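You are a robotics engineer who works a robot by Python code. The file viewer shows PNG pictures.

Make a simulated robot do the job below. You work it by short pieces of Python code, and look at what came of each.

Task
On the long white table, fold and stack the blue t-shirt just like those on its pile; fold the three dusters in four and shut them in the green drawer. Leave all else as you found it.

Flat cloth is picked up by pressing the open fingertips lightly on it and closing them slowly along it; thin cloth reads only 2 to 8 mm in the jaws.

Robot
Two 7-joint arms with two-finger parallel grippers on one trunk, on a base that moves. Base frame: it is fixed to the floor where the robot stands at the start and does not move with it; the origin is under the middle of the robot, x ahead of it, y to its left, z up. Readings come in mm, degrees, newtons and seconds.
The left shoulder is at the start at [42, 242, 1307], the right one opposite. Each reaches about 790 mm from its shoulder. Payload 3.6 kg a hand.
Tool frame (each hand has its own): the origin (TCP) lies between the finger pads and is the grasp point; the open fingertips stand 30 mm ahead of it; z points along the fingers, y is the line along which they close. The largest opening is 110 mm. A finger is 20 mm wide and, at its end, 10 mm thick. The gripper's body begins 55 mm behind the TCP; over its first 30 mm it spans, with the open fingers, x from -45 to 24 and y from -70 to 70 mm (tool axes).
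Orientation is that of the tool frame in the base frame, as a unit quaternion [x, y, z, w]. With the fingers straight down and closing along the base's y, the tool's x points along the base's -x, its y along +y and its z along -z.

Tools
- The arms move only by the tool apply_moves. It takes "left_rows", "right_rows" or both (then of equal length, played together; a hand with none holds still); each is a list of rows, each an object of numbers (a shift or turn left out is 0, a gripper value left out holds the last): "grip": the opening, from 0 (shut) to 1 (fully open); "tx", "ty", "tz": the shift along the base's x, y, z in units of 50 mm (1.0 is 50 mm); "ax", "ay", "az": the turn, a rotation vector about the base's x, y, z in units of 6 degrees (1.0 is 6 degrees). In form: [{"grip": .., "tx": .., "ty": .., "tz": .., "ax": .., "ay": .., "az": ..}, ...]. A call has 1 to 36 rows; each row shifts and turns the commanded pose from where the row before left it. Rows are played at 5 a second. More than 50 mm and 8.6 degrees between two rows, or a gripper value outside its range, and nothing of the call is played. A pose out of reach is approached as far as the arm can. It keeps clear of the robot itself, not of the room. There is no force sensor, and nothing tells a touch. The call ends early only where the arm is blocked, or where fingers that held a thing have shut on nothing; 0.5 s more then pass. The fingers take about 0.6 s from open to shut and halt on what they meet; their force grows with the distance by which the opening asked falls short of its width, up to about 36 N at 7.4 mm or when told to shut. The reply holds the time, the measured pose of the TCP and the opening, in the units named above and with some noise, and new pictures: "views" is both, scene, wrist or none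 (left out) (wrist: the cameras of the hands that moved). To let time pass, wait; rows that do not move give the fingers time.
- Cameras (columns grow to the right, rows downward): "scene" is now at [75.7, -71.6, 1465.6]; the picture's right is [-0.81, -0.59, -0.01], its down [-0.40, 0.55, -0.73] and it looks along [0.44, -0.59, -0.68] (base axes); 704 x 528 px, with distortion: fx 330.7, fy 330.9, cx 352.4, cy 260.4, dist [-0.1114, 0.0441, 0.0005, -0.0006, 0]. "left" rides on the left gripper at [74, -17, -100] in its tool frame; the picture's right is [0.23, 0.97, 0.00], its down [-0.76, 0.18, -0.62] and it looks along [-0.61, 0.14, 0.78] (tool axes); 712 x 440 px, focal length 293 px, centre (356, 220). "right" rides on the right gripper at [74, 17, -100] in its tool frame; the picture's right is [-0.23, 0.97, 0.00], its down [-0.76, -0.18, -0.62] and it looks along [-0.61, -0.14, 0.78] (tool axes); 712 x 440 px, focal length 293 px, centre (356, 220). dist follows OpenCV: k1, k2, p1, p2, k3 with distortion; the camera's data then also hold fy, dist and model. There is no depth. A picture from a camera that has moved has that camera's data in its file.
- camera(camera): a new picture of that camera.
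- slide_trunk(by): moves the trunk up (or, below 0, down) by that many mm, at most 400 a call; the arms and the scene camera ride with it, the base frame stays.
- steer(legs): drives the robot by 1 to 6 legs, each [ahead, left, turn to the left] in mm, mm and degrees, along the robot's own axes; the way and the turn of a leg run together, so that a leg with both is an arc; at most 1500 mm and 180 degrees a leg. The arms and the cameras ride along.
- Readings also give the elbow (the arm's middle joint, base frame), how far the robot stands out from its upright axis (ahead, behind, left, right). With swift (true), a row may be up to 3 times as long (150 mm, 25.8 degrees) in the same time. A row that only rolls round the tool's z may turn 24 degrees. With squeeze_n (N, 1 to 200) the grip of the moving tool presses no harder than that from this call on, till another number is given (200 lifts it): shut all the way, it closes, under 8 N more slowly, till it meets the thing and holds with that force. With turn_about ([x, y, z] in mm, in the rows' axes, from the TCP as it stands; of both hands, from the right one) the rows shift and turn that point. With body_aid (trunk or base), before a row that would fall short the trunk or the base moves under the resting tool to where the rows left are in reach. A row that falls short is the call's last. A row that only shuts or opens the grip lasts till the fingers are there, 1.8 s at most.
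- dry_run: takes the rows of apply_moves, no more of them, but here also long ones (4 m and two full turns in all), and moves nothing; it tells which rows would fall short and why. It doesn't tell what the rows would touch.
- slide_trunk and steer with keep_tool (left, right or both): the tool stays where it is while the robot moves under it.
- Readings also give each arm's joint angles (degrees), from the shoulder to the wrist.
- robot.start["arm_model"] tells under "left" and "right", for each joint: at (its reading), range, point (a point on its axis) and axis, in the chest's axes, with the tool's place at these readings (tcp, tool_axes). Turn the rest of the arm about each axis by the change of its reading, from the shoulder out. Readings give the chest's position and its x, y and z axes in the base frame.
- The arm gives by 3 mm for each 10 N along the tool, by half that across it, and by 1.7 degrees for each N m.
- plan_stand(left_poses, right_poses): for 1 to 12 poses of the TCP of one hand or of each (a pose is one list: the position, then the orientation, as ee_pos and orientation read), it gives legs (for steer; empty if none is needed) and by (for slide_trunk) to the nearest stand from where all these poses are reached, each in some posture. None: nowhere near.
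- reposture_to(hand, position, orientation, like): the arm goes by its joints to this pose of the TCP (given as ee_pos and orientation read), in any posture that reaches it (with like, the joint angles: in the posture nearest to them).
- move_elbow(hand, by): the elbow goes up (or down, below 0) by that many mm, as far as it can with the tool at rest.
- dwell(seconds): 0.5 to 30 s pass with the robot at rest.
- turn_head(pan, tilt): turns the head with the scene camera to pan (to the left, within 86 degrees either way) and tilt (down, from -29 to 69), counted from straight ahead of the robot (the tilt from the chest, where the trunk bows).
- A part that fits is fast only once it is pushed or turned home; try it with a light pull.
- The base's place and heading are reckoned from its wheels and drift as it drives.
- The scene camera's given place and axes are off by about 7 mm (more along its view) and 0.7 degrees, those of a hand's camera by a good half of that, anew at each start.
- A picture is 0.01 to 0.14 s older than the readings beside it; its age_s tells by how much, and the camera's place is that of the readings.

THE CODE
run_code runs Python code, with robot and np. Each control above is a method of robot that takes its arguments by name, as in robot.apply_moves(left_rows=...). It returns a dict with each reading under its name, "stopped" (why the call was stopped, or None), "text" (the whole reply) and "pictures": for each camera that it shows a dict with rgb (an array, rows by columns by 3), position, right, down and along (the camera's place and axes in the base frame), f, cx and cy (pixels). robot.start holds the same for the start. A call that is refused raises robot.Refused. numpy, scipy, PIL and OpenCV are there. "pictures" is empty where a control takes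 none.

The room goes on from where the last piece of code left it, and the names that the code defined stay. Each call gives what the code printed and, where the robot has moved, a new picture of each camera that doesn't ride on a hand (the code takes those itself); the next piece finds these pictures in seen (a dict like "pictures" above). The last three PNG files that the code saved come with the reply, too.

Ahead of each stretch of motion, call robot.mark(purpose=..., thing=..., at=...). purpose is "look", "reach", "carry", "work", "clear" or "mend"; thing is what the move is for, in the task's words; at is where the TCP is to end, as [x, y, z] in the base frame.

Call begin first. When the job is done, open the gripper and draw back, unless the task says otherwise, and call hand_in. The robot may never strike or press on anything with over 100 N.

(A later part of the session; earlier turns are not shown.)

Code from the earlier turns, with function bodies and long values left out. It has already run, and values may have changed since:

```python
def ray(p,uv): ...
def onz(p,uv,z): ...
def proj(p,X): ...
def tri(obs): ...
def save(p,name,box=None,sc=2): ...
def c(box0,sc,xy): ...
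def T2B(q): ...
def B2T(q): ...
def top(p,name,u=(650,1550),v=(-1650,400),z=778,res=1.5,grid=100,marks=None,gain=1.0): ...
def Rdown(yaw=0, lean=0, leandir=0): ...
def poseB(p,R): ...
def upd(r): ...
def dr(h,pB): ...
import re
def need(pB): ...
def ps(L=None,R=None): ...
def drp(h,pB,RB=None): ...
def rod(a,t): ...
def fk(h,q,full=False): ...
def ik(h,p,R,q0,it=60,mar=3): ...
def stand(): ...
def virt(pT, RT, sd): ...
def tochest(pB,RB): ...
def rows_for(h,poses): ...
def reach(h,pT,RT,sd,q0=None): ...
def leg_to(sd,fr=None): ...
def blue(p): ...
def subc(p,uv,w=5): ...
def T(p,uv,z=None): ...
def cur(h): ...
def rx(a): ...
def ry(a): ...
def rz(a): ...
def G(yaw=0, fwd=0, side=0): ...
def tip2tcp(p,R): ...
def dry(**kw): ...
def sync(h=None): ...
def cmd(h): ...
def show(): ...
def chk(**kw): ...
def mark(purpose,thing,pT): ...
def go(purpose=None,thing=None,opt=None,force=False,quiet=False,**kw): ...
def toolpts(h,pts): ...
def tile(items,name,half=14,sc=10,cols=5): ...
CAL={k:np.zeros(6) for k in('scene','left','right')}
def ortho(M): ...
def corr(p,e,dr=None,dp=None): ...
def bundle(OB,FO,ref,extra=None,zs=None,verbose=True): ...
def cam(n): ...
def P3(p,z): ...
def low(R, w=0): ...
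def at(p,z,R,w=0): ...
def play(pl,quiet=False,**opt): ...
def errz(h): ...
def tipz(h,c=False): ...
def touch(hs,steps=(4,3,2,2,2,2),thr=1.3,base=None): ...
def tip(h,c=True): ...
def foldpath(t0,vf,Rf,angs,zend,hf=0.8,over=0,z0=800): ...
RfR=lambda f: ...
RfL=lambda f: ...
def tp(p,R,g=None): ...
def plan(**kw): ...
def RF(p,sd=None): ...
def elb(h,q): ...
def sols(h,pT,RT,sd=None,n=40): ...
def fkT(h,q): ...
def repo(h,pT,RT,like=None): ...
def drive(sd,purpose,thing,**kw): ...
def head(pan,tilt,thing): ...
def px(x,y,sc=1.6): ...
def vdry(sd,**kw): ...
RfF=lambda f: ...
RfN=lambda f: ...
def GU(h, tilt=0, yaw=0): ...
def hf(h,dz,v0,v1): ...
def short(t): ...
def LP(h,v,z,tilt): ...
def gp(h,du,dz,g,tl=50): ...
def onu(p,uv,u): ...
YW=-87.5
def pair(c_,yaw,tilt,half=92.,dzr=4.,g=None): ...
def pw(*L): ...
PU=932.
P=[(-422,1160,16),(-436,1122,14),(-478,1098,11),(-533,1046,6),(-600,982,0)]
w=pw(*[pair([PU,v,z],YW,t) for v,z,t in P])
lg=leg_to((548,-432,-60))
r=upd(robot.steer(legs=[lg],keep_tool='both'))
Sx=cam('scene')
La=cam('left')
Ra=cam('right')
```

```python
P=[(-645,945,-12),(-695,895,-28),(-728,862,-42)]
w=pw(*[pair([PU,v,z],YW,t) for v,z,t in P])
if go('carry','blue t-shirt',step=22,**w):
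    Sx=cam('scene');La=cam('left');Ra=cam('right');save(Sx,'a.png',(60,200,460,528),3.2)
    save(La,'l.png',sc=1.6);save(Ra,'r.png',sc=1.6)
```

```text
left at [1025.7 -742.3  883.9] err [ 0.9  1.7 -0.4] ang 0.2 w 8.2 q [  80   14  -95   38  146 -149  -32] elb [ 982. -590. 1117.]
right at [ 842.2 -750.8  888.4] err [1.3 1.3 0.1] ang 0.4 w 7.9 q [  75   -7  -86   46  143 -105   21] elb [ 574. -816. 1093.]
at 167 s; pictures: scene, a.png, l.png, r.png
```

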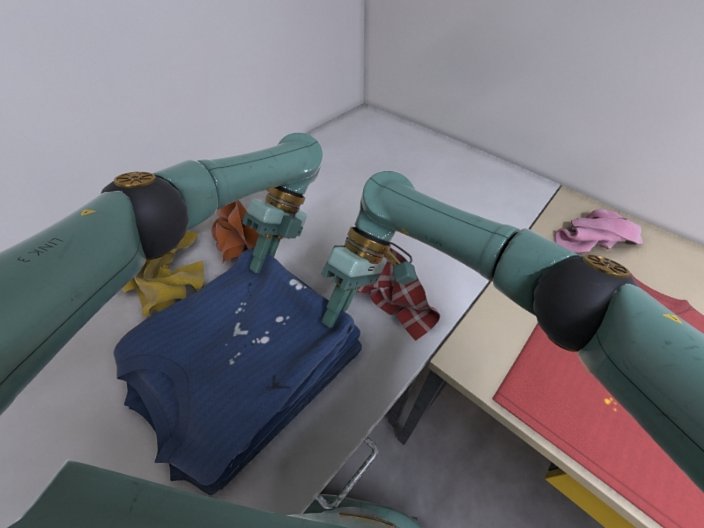

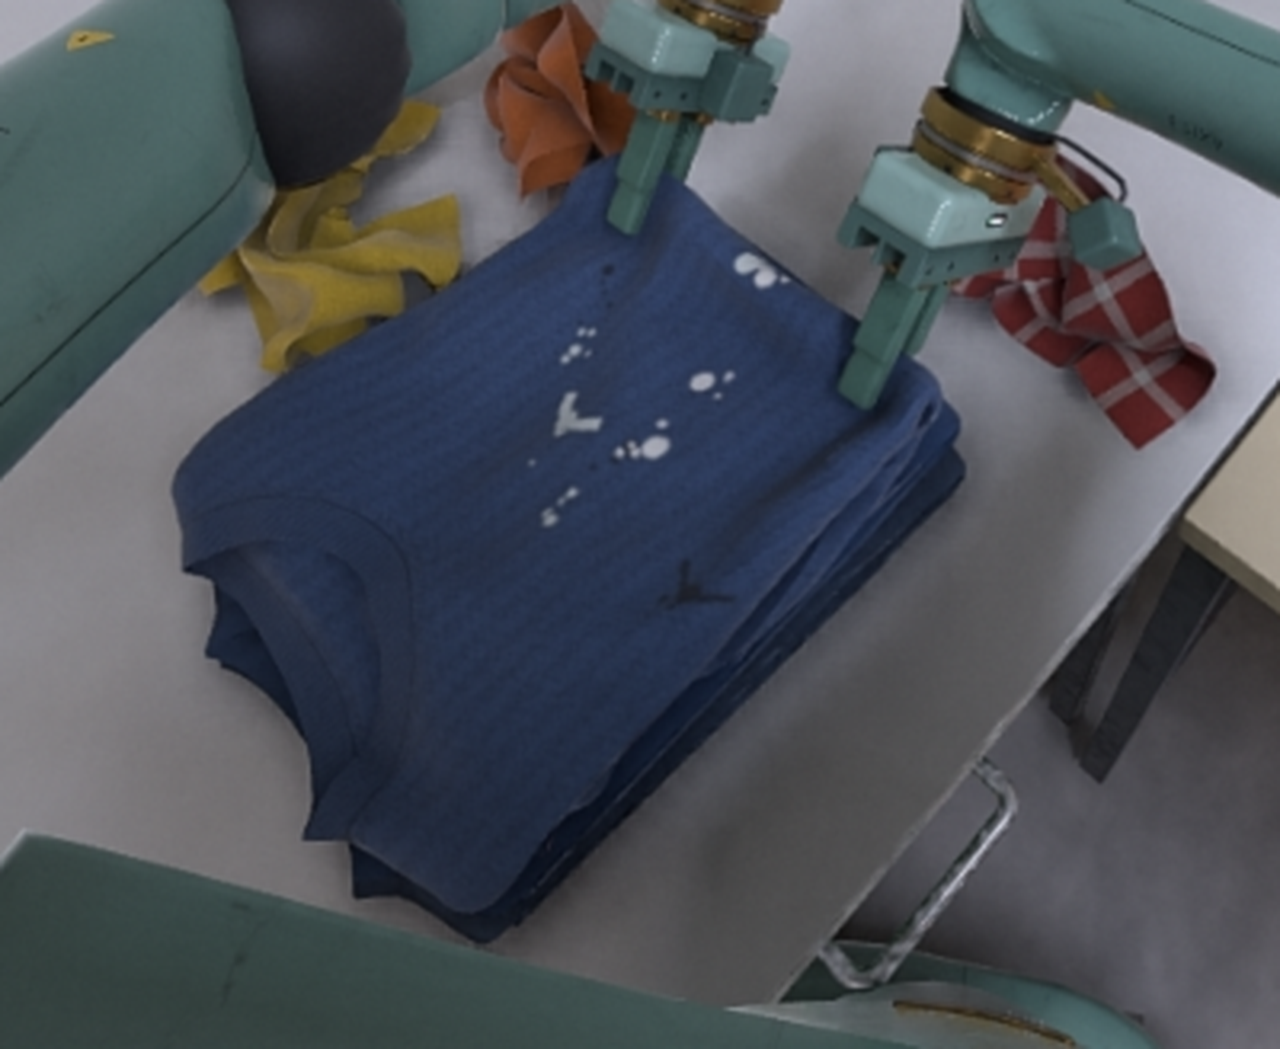

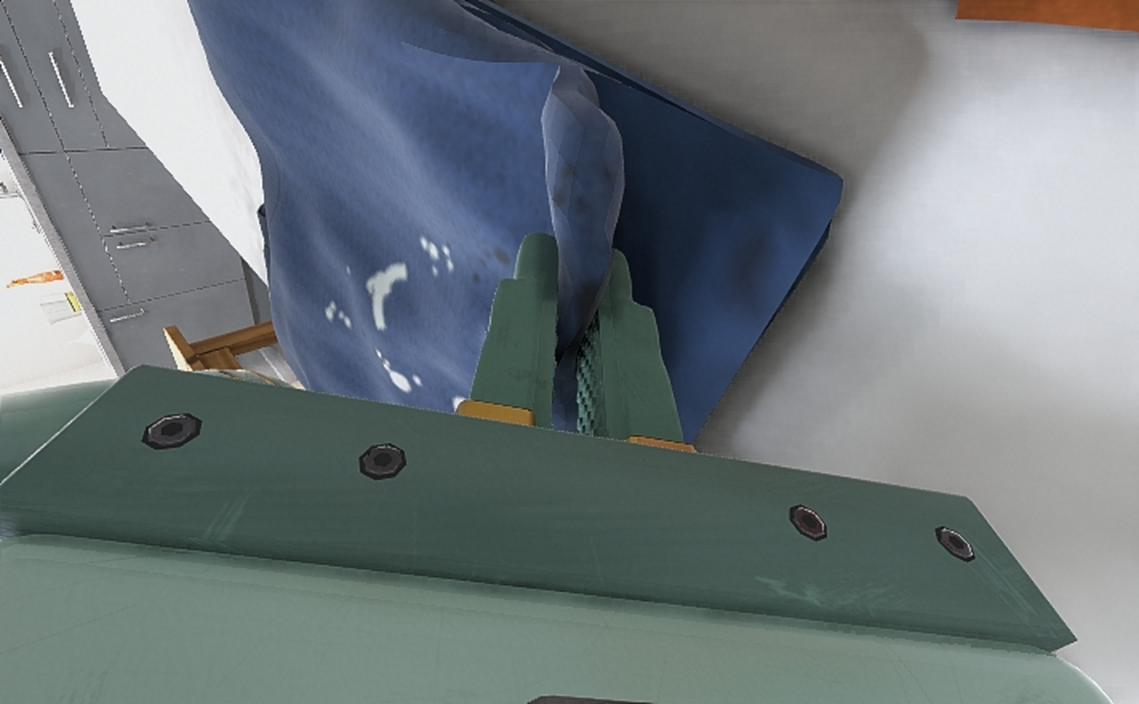

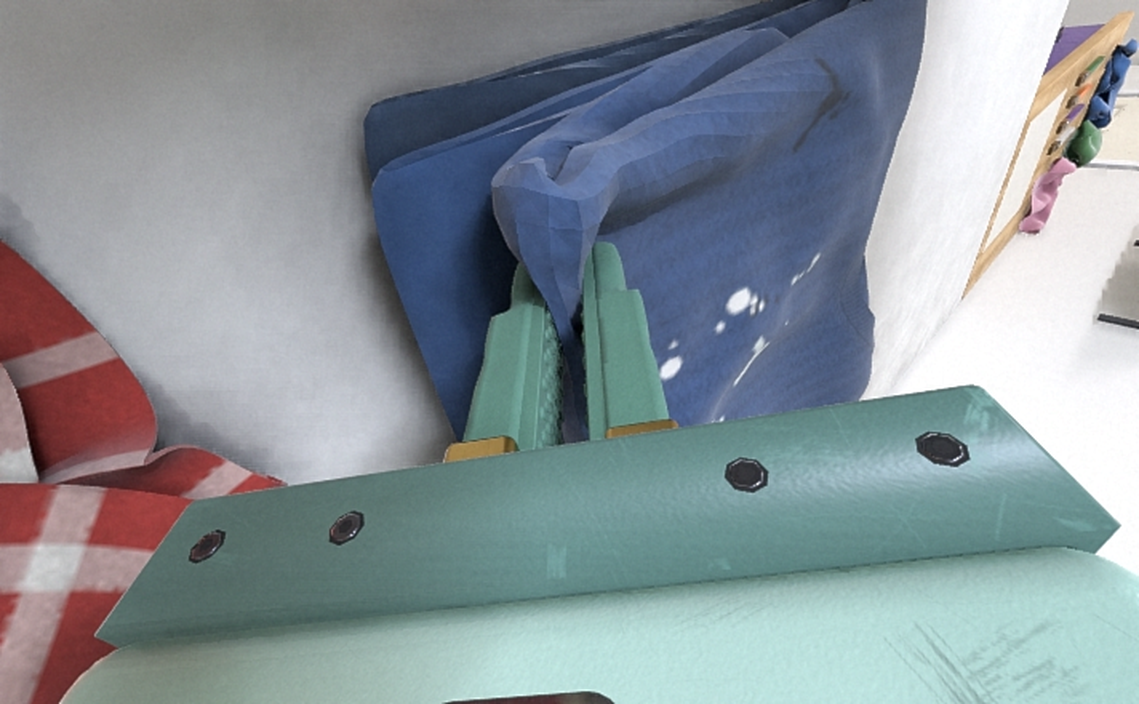

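```python
P=[(-731,862,-42,34),(-762,866,-36,38),(-792,874,-27,40),(-800,960,-10,44)]
w=pw(*[pair([PU,v,z],YW,t,g=g) for v,z,t,g in P])
go('clear','blue t-shirt',nmin=2,ease=False,**{h:w[h][:1] for h in w})
if go('clear','blue t-shirt',step=20,**{h:w[h][1:] for h in w}):
    Sx=cam('scene');La=cam('left');Ra=cam('right');save(Sx,'a.png',(60,200,460,528),3.2)
    save(La,'l.png',sc=1.6);save(Ra,'r.png',sc=1.6)
```

```text
left at [1026.  -744.   883.3] err [ 1.2  3.  -1. ] ang 0.3 w 34.4 q [  80   13  -94   36  145 -149  -33] elb [ 978. -592. 1116.]
right at [ 841.5 -753.7  888.2] err [ 0.5  1.4 -0.1] ang 0.3 w 34.0 q [  75   -7  -86   46  143 -106   21] elb [ 574. -815. 1094.]
left at [1024.8 -798.4  989.2] err [ 0.6  2.8 -0.3] ang 0.3 w 43.4 q [  89   31  -82   72  128 -125  -34] elb [1050. -532. 1173.]
right at [ 841.1 -808.2  993.5] err [ 0.7  1.1 -0. ] ang 0.3 w 41.9 q [  94   -1  -91   70  130 -105   42] elb [ 561. -856. 1193.]
at 170 s; pictures: scene, a.png, l.png, r.png
```

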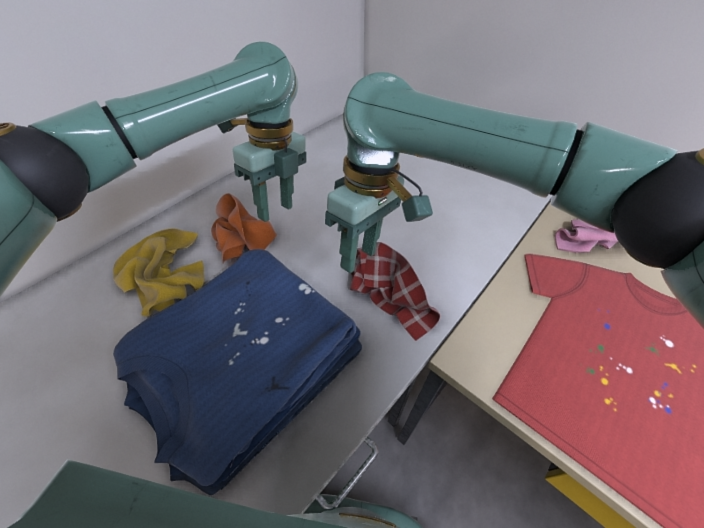

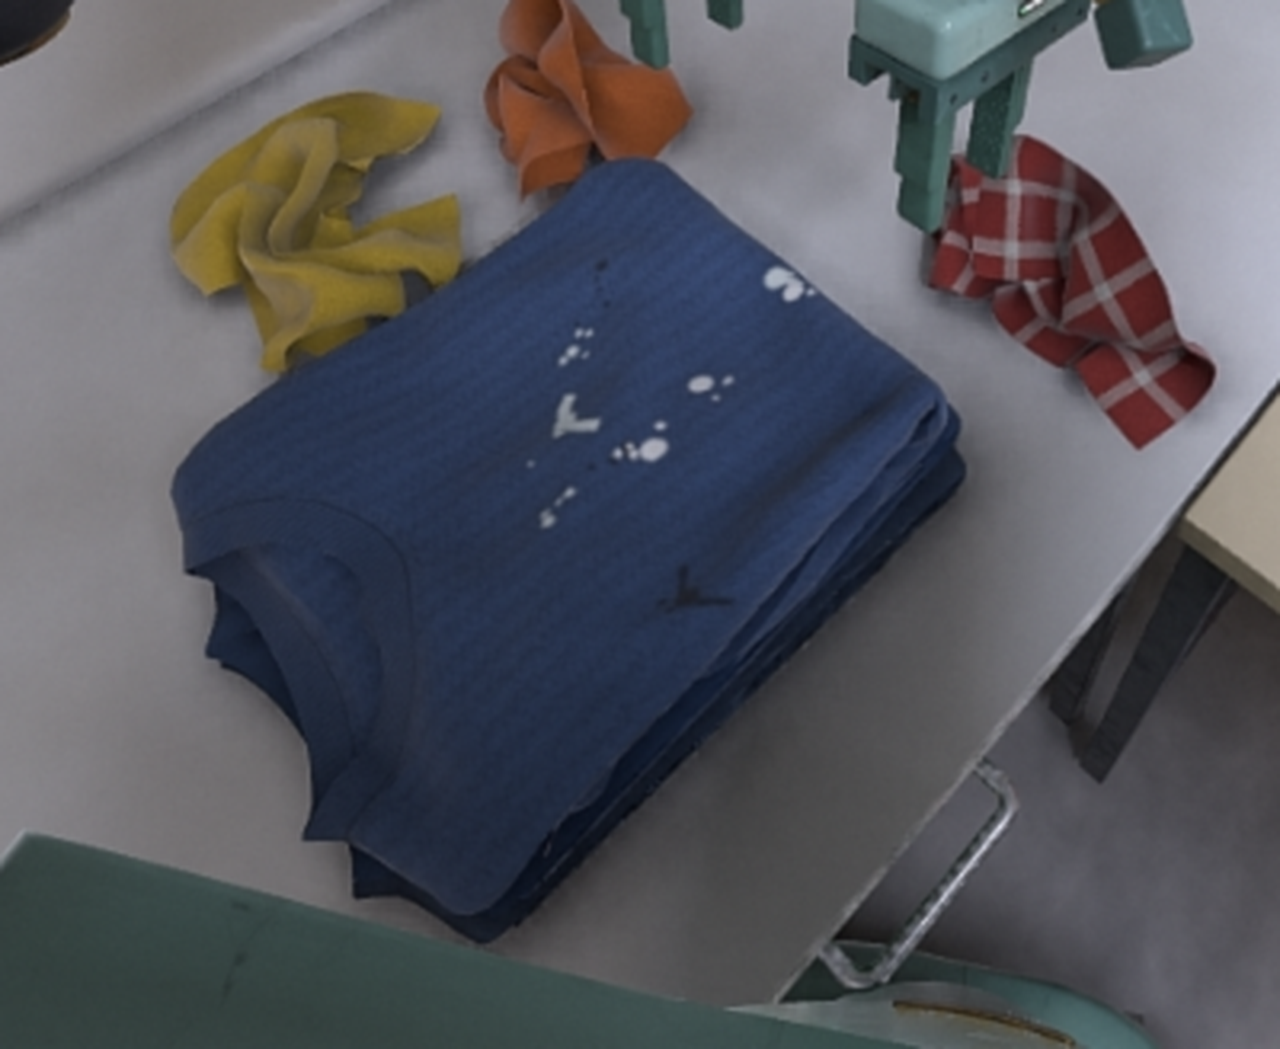

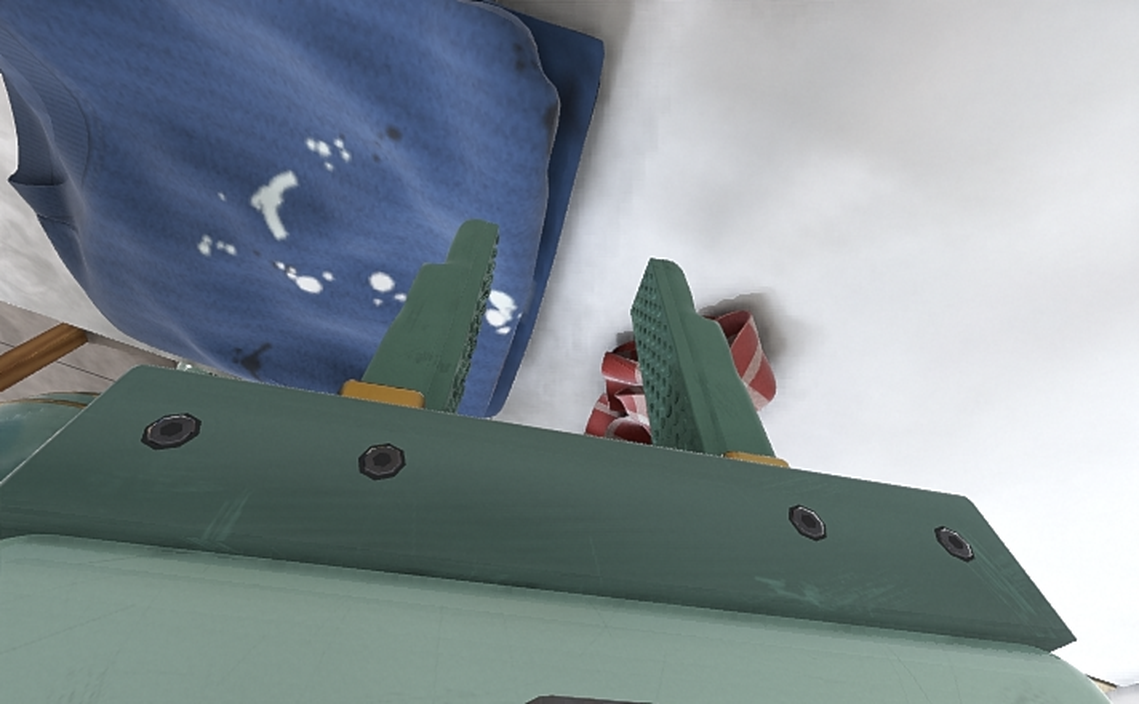

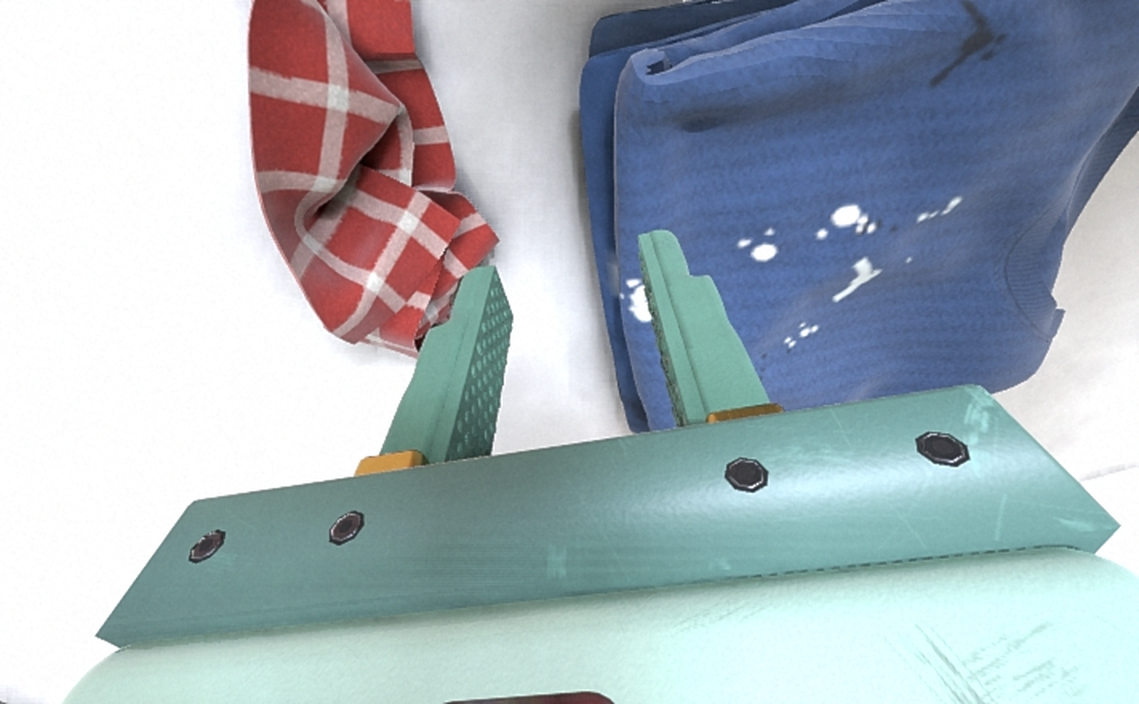

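```python
SB=Sx;LB=La;RB=Ra
for nm,ob in dict(spot1=[(Sx,c((60,200),3.2,(701,384))),(La,px(382,282)),(Ra,px(764,252))],spot2=[(Sx,c((60,200),3.2,(655,448))),(La,px(309,284)),(Ra,px(846,215))],tipFar=[(Sx,c((60,200),3.2,(186,572))),(Ra,px(1063,310))],tipNear=[(Sx,c((60,200),3.2,(304,838))),(La,px(9,180))]).items():
    X,e=tri(ob);print(nm,B2T(X),e)
top(Sx,'a.png',u=(700,1450),v=(-1100,-330),z=855,res=0.7,gain=1.5,grid=50)
save(Sx,'b.png',(100,180,290,330),7)
save(Sx,'c.png',(335,230,455,350),8)
```

```text
spot1 [ 916.8 -681.8  853.4] [1.9, 2.2, 3.3]
spot2 [ 902.  -638.8  861. ] [2.5, 2.8, 4.0]
tipFar [1028.7 -438.4  856.7] [0.4, 0.4]
tipNear [ 886.5 -415.5  834.3] [0.1, 0.1]
at 170 s; pictures: a.png, b.png, c.png
```

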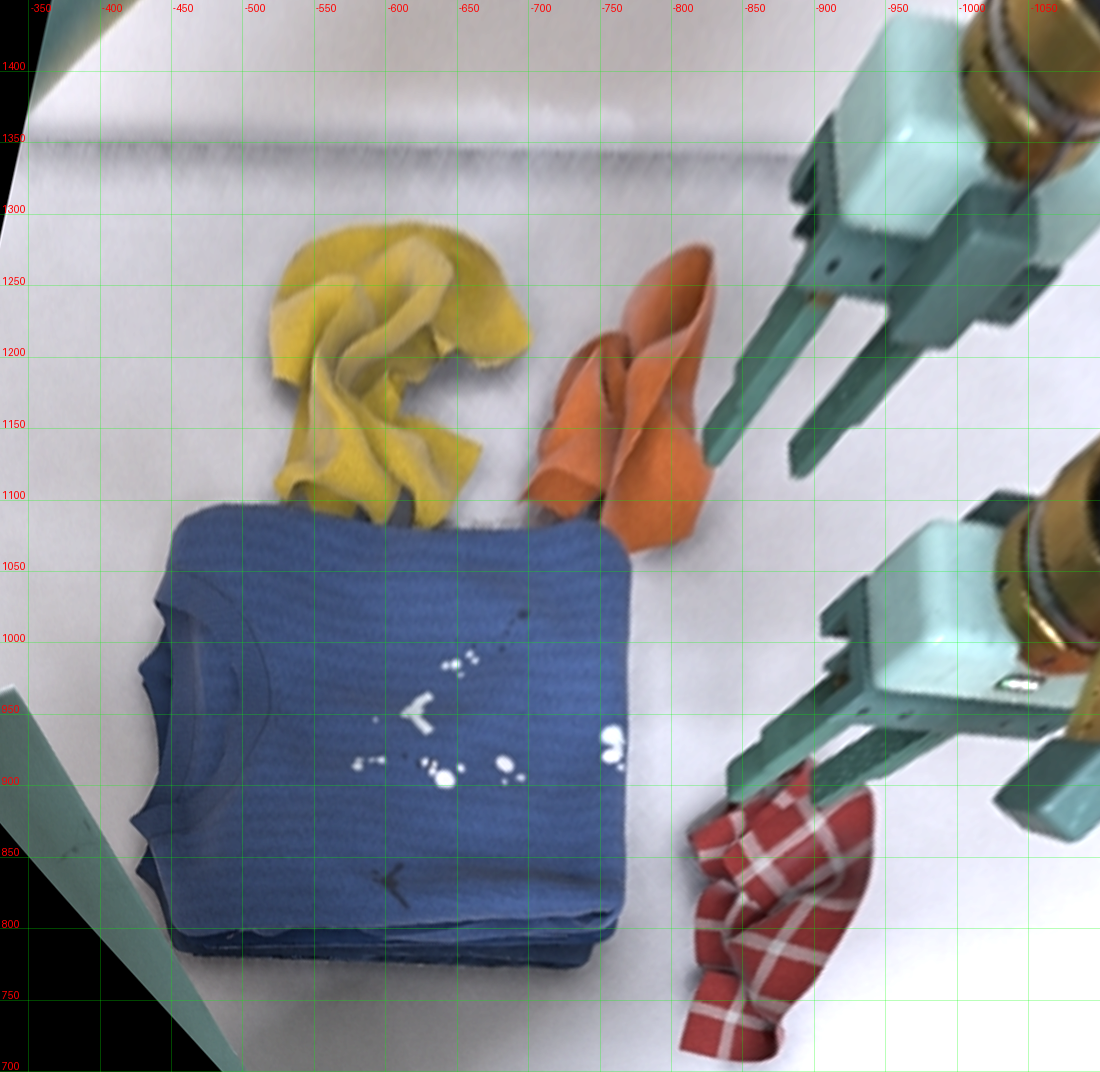

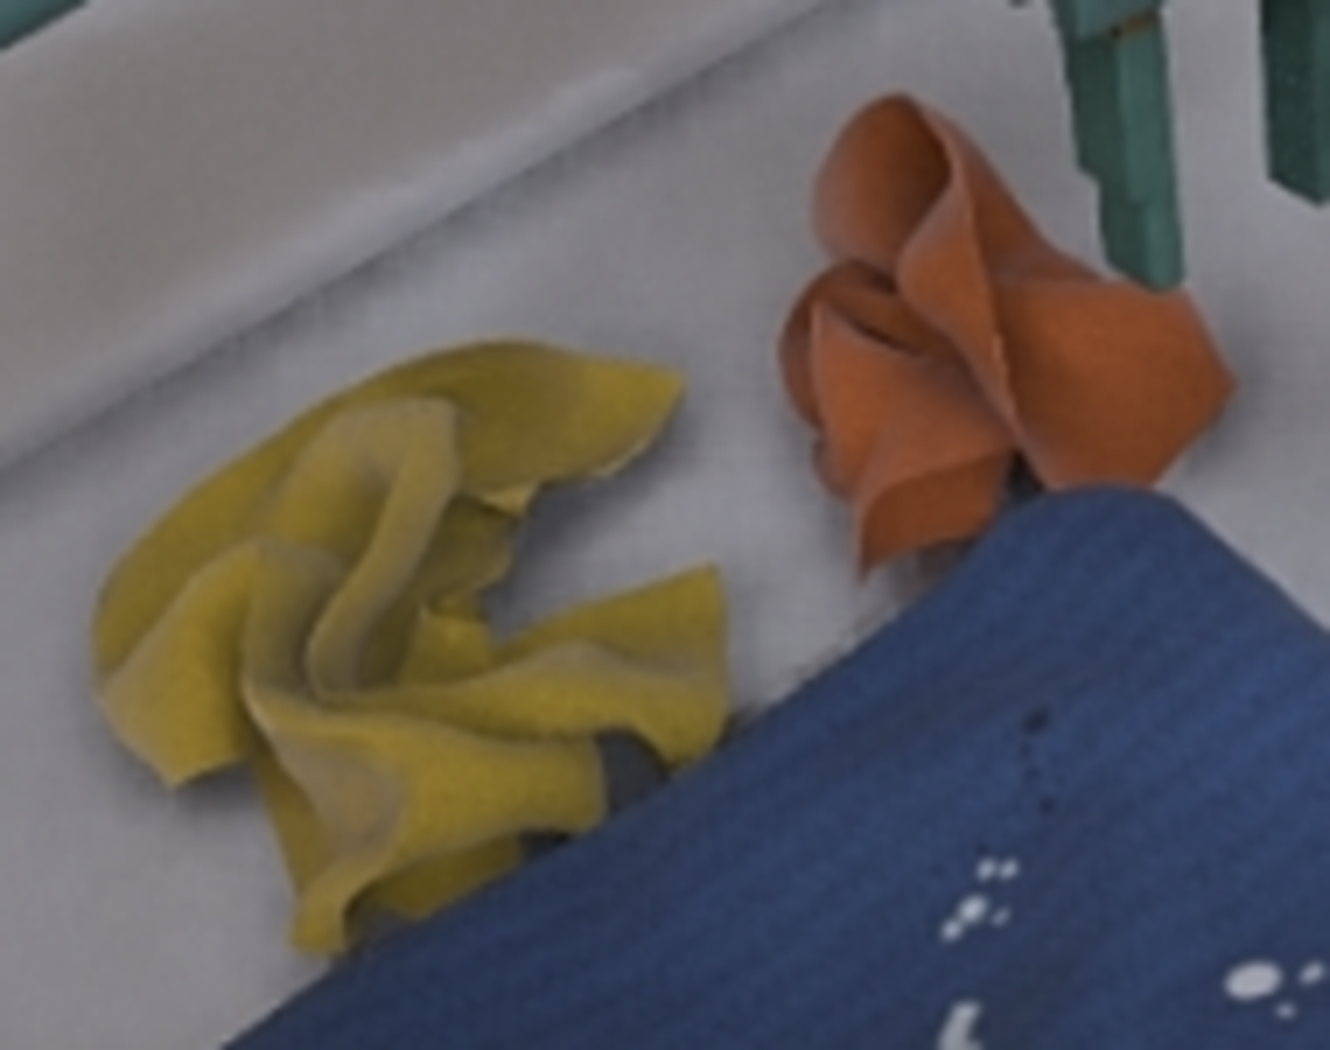

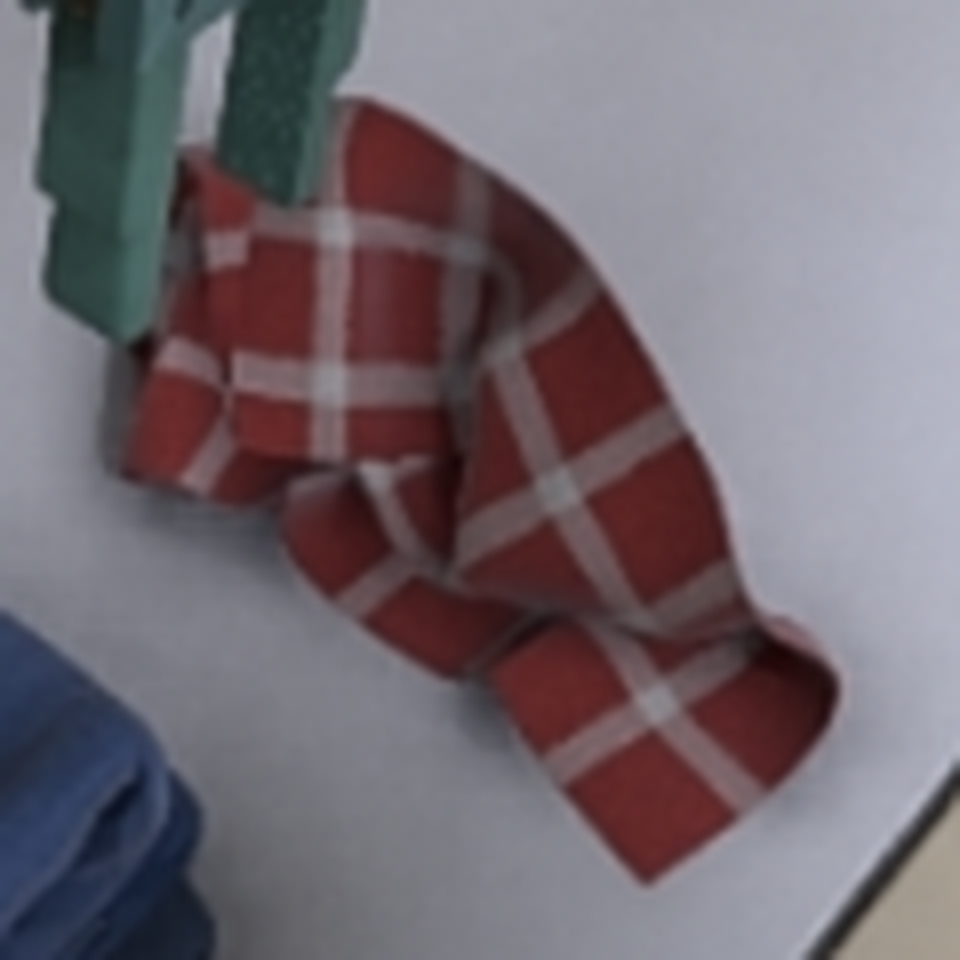

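```python
cR=T(Sx,c((335,230),8,(648,885)));e1=T(Sx,c((335,230),8,(495,668)),802);e2=T(Sx,c((335,230),8,(765,800)),802);print(cR,e1,e2)
tl=tip('left')
if go('reach','red duster',right=[tp([790,-845,930],G(0,0),36),tp([cR[0]+16,cR[1]-24,865],G(0,0),36)]):
    Ra=cam('right');save(Ra,'r.png',sc=1.8);top(Ra,'a.png',u=(680,880),v=(-960,-760),z=804,res=0.25,grid=25)
```

```text
[ 725.2 -833.2  799. ] [ 785.2 -854.7  802. ] [ 716.2 -867.2  802. ]
left at [1024.6 -799.   989. ] err [ 0.4  2.2 -0.5] ang 0.3 w 43.4 q [  89   31  -82   71  128 -125  -34] elb [1049. -532. 1173.]
right at [ 742.  -855.7  894.8] err [ 0.8  1.5 -0.2] ang 0.5 w 36.8 q [ 87  17 -99  91 108 -94  44] elb [ 470. -898. 1151.]
at 172 s; pictures: scene, r.png, a.png
```

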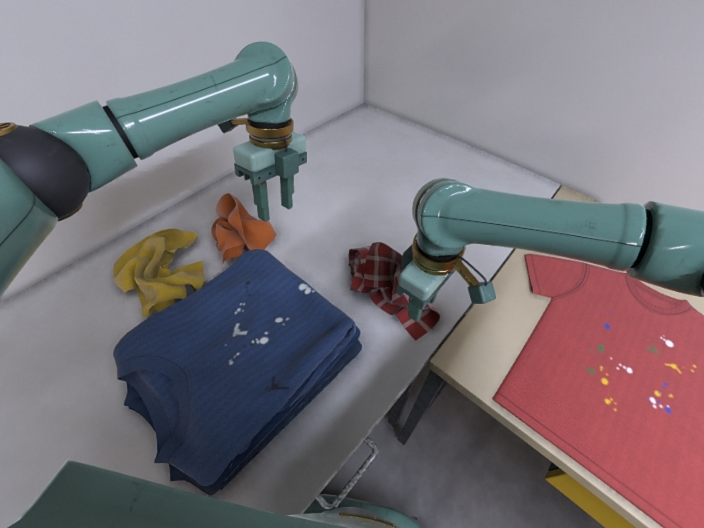

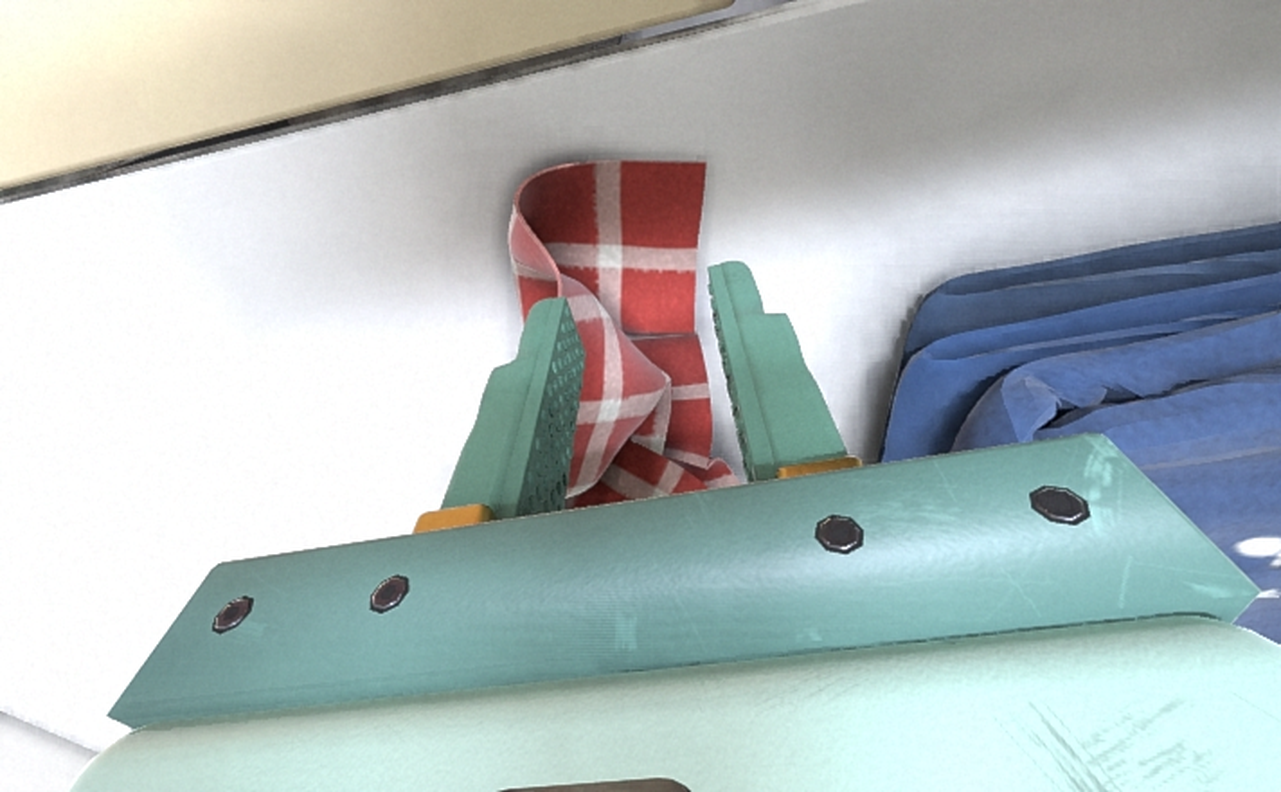

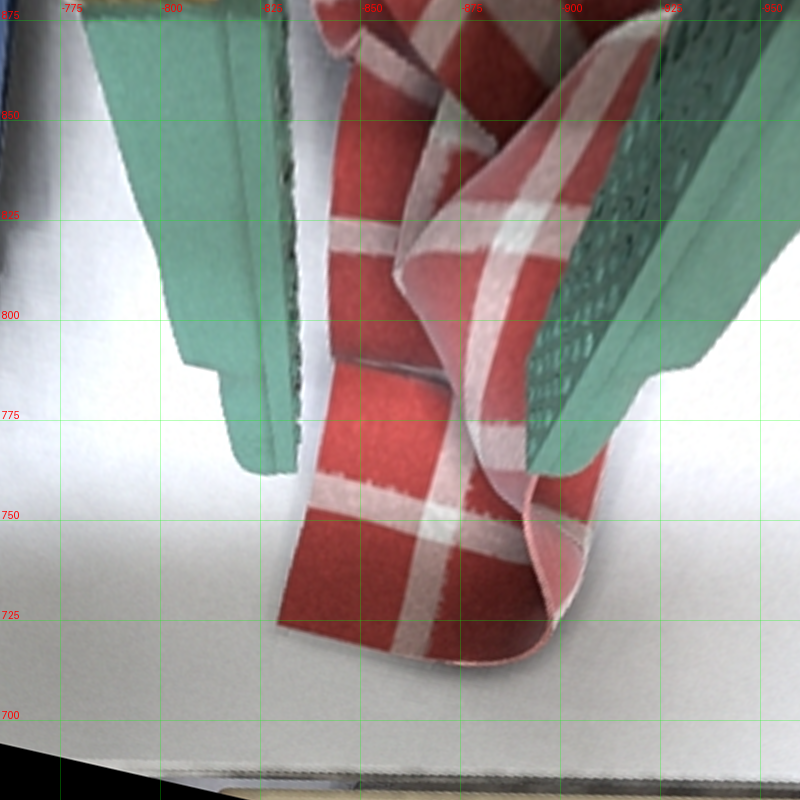

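```python
yw=-14;e_=rz(yw).apply([1,0,0])[:2];n_=rz(yw).apply([0,1,0])[:2]
g_=np.array([723.5,-829.5])+13*e_-21*n_;R_=G(yw)
go('reach','red duster',step=25,right=[(at(g_,809,R_),R_,30)])
touch(['right'],steps=(3,2,2,2,2,2),thr=1.7,base={'right':0})
go('work','red duster',nmin=6,ease=False,right=[(cmd('right')[0]-P3(8*n_,0),None,0)])
Ra=cam('right');save(Ra,'r.png',(180,40,540,280),3)
```

```text
left at [1024.4 -799.1  989.1] err [ 0.3  2.1 -0.4] ang 0.2 w 43.4 q [  89   31  -82   71  128 -125  -34] elb [1049. -532. 1173.]
right at [ 732.3 -851.6  838.8] err [ 1.2  1.4 -0.2] ang 0.3 w 30.8 q [  82   17 -102   89  100  -88   56] elb [ 467. -891. 1120.]
{'right': ('cmd 806.0', 'meas 806.1', 'lag 0.2')}
{'right': ('cmd 804.0', 'meas 803.6', 'lag -0.3')}
{'right': ('cmd 802.0', 'meas 802.5', 'lag 0.5')}
{'right': ('cmd 800.0', 'meas 802.0', 'lag 2.1')}
left at [1024.4 -798.6  989.3] err [ 0.3  2.6 -0.2] ang 0.3 w 43.4 q [  89   31  -82   71  128 -125  -34] elb [1049. -532. 1173.]
right at [ 730.1 -859.2  832.3] err [1.  1.6 2.3] ang 0.4 w 1.6 q [  81   18 -102   88   99  -87   54] elb [ 462. -891. 1115.]
at 177 s; pictures: scene, r.png
```

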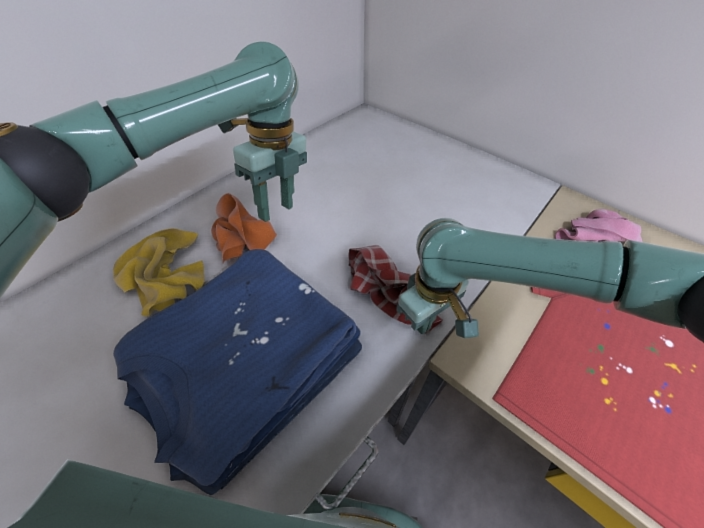

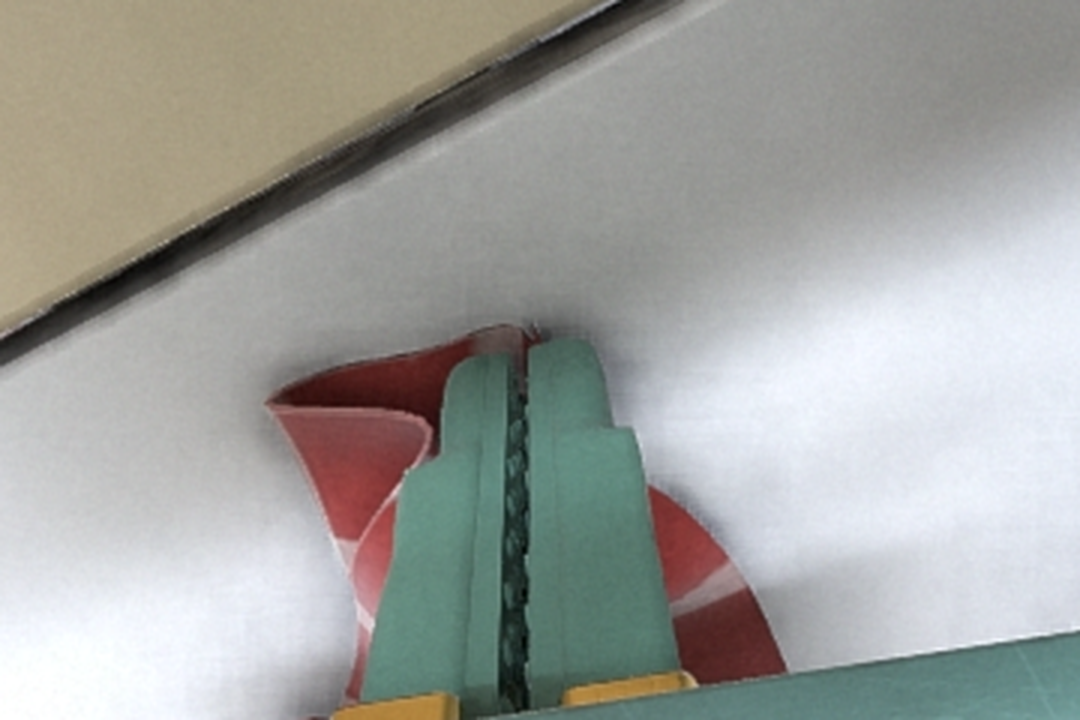

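```python
hd=stand()[2]
w=dict(right=[tp([745,-865,900],G(-5)),tp([770,-880,1060],rz(hd)*GU('right',12,-20)),tp([770,-880,1240],rz(hd)*GU('right',25,0))],
       left=[tp([1030,-760,990],rz(hd)*GU('left',5,-20),50),tp(RF([430,250,1000]),rz(hd)*GU('left',10,-10),50),tp(RF([420,270,1000]),rz(hd)*GU('left',10,0),50)])
if go('carry','red duster',step=35,**w):
    Sx=cam('scene');save(Sx,'a.png');Ra=cam('right');save(Ra,'r.png',sc=1.6);La=cam('left');save(La,'l.png',sc=1.6)
```

```text
left at [ 990.2 -645.9 1029.3] err [ 0.5  2.2 -0.2] ang 0.2 w 49.4 q [  90   68  -81  129  115 -107    6] elb [1102. -345. 1196.]
right at [ 765.1 -867.1 1267.9] err [1.5 1.9 0.7] ang 0.1 w 1.6 q [ 127   15  -83   91  136 -121   28] elb [ 463. -863. 1364.]
at 184 s; pictures: scene, a.png, r.png, l.png
```

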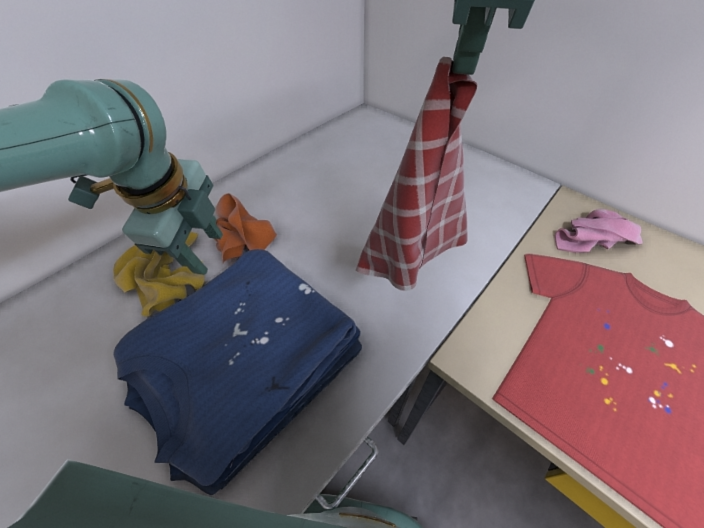

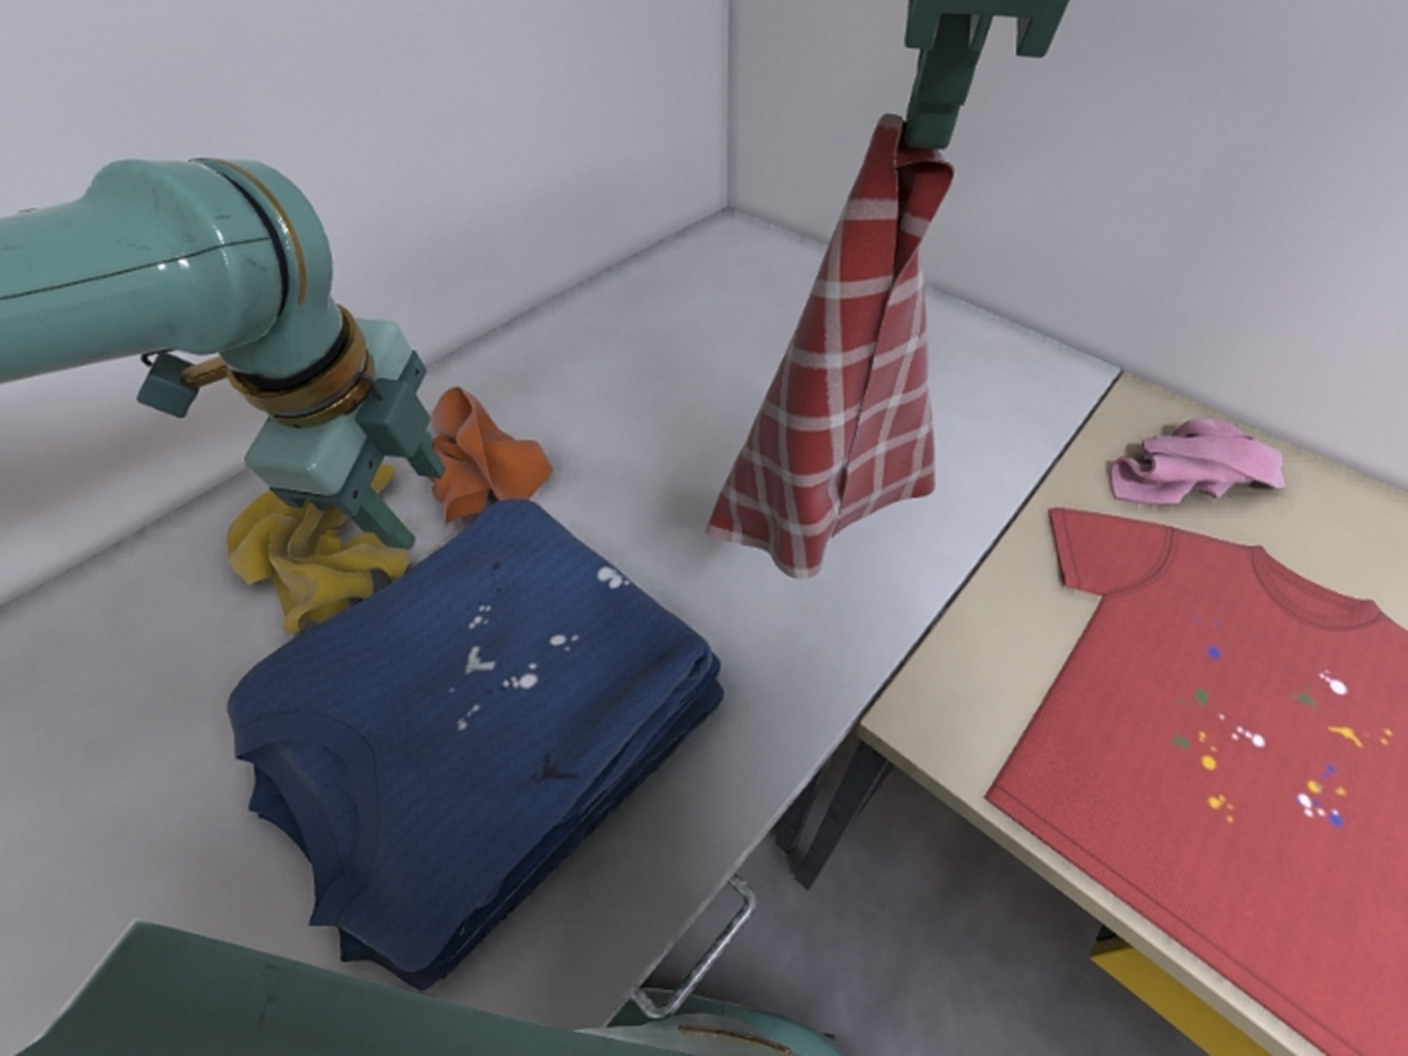

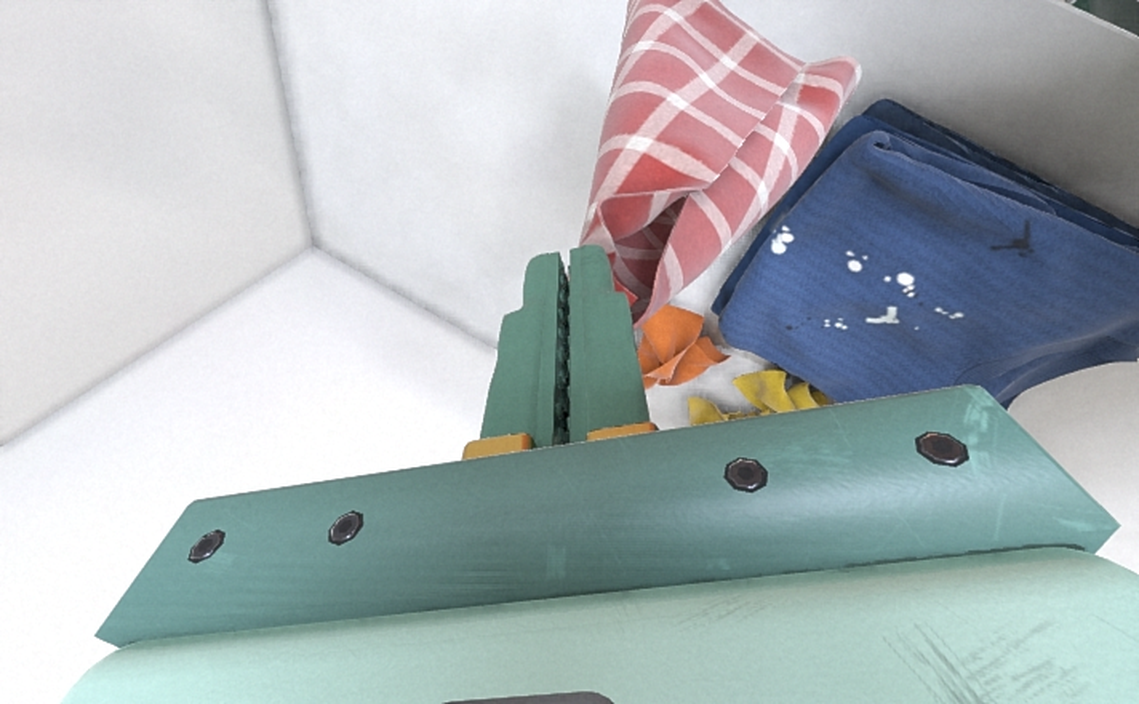

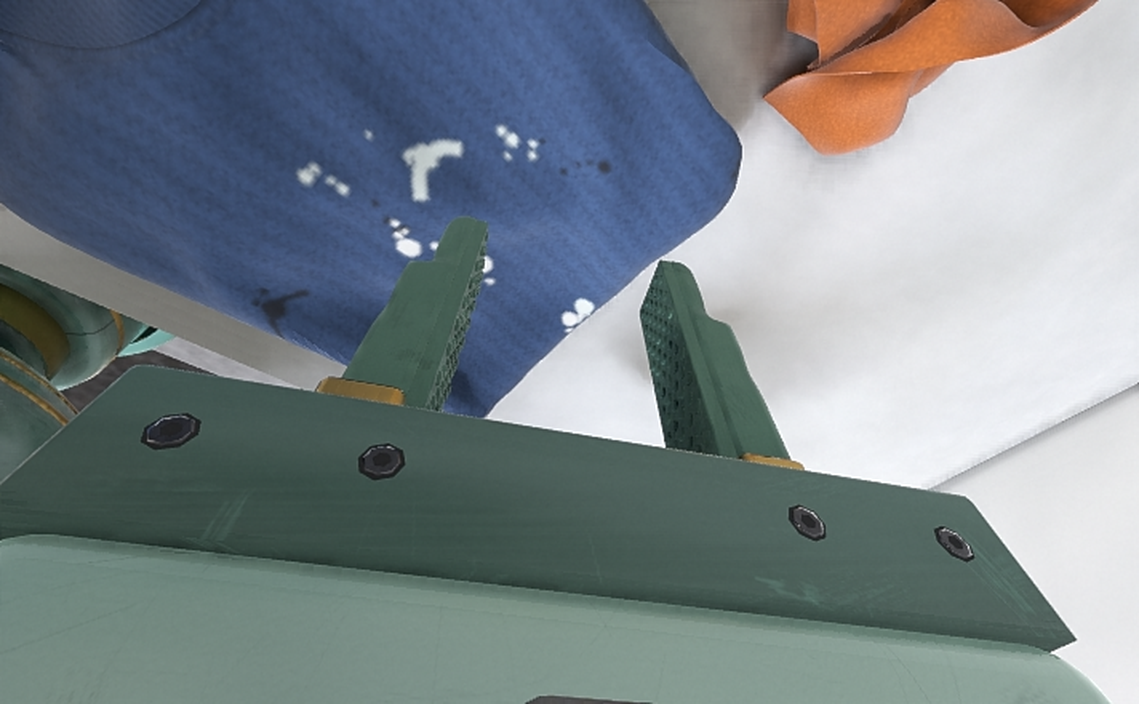

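```python
S_red1=Sx
def drive2(sds,purpose,thing):
    legs=[];fr=stand()
    for sd in sds: legs.append(leg_to(sd,fr));fr=sd
    hand=RF(rz(-stand()[2]).apply(cur('right')[0]-np.r_[stand()[:2],0]),np.array(sds[-1],float));mark(purpose,thing,hand)
    r=upd(robot.steer(legs=legs));sync()
    print([l for l in r['text'].split('\n') if not re.match(r'(time|left_|right_|trunk travel|robot x|chest|head)',l)],r['stopped'],'stand',stand())
    return corr(r['pictures']['scene'],CAL['scene'])
Sx=drive2([(320,-330,-38),(240,140,0)],'carry','red duster')
Sx=cam('scene');show();save(Sx,'a.png');Ra=cam('right');save(Ra,'r.png',sc=1.6)
```

```text
['stands out: [520.0, 300.0, 580.0, 370.0]'] None stand [242.8 139.7   0.3]
left at [ 654.8  412.1 1028.3] err [0. 0. 0.] ang 0.0 w 49.4 q [  90   65  -81  128  115 -108    7] elb [ 462.  654. 1195.]
right at [ 733.1  106.1 1268.1] err [0. 0. 0.] ang 0.0 w 1.6 q [ 126   17  -83   92  135 -121   27] elb [ 579. -163. 1358.]
at 191 s; pictures: scene, a.png, r.png
```

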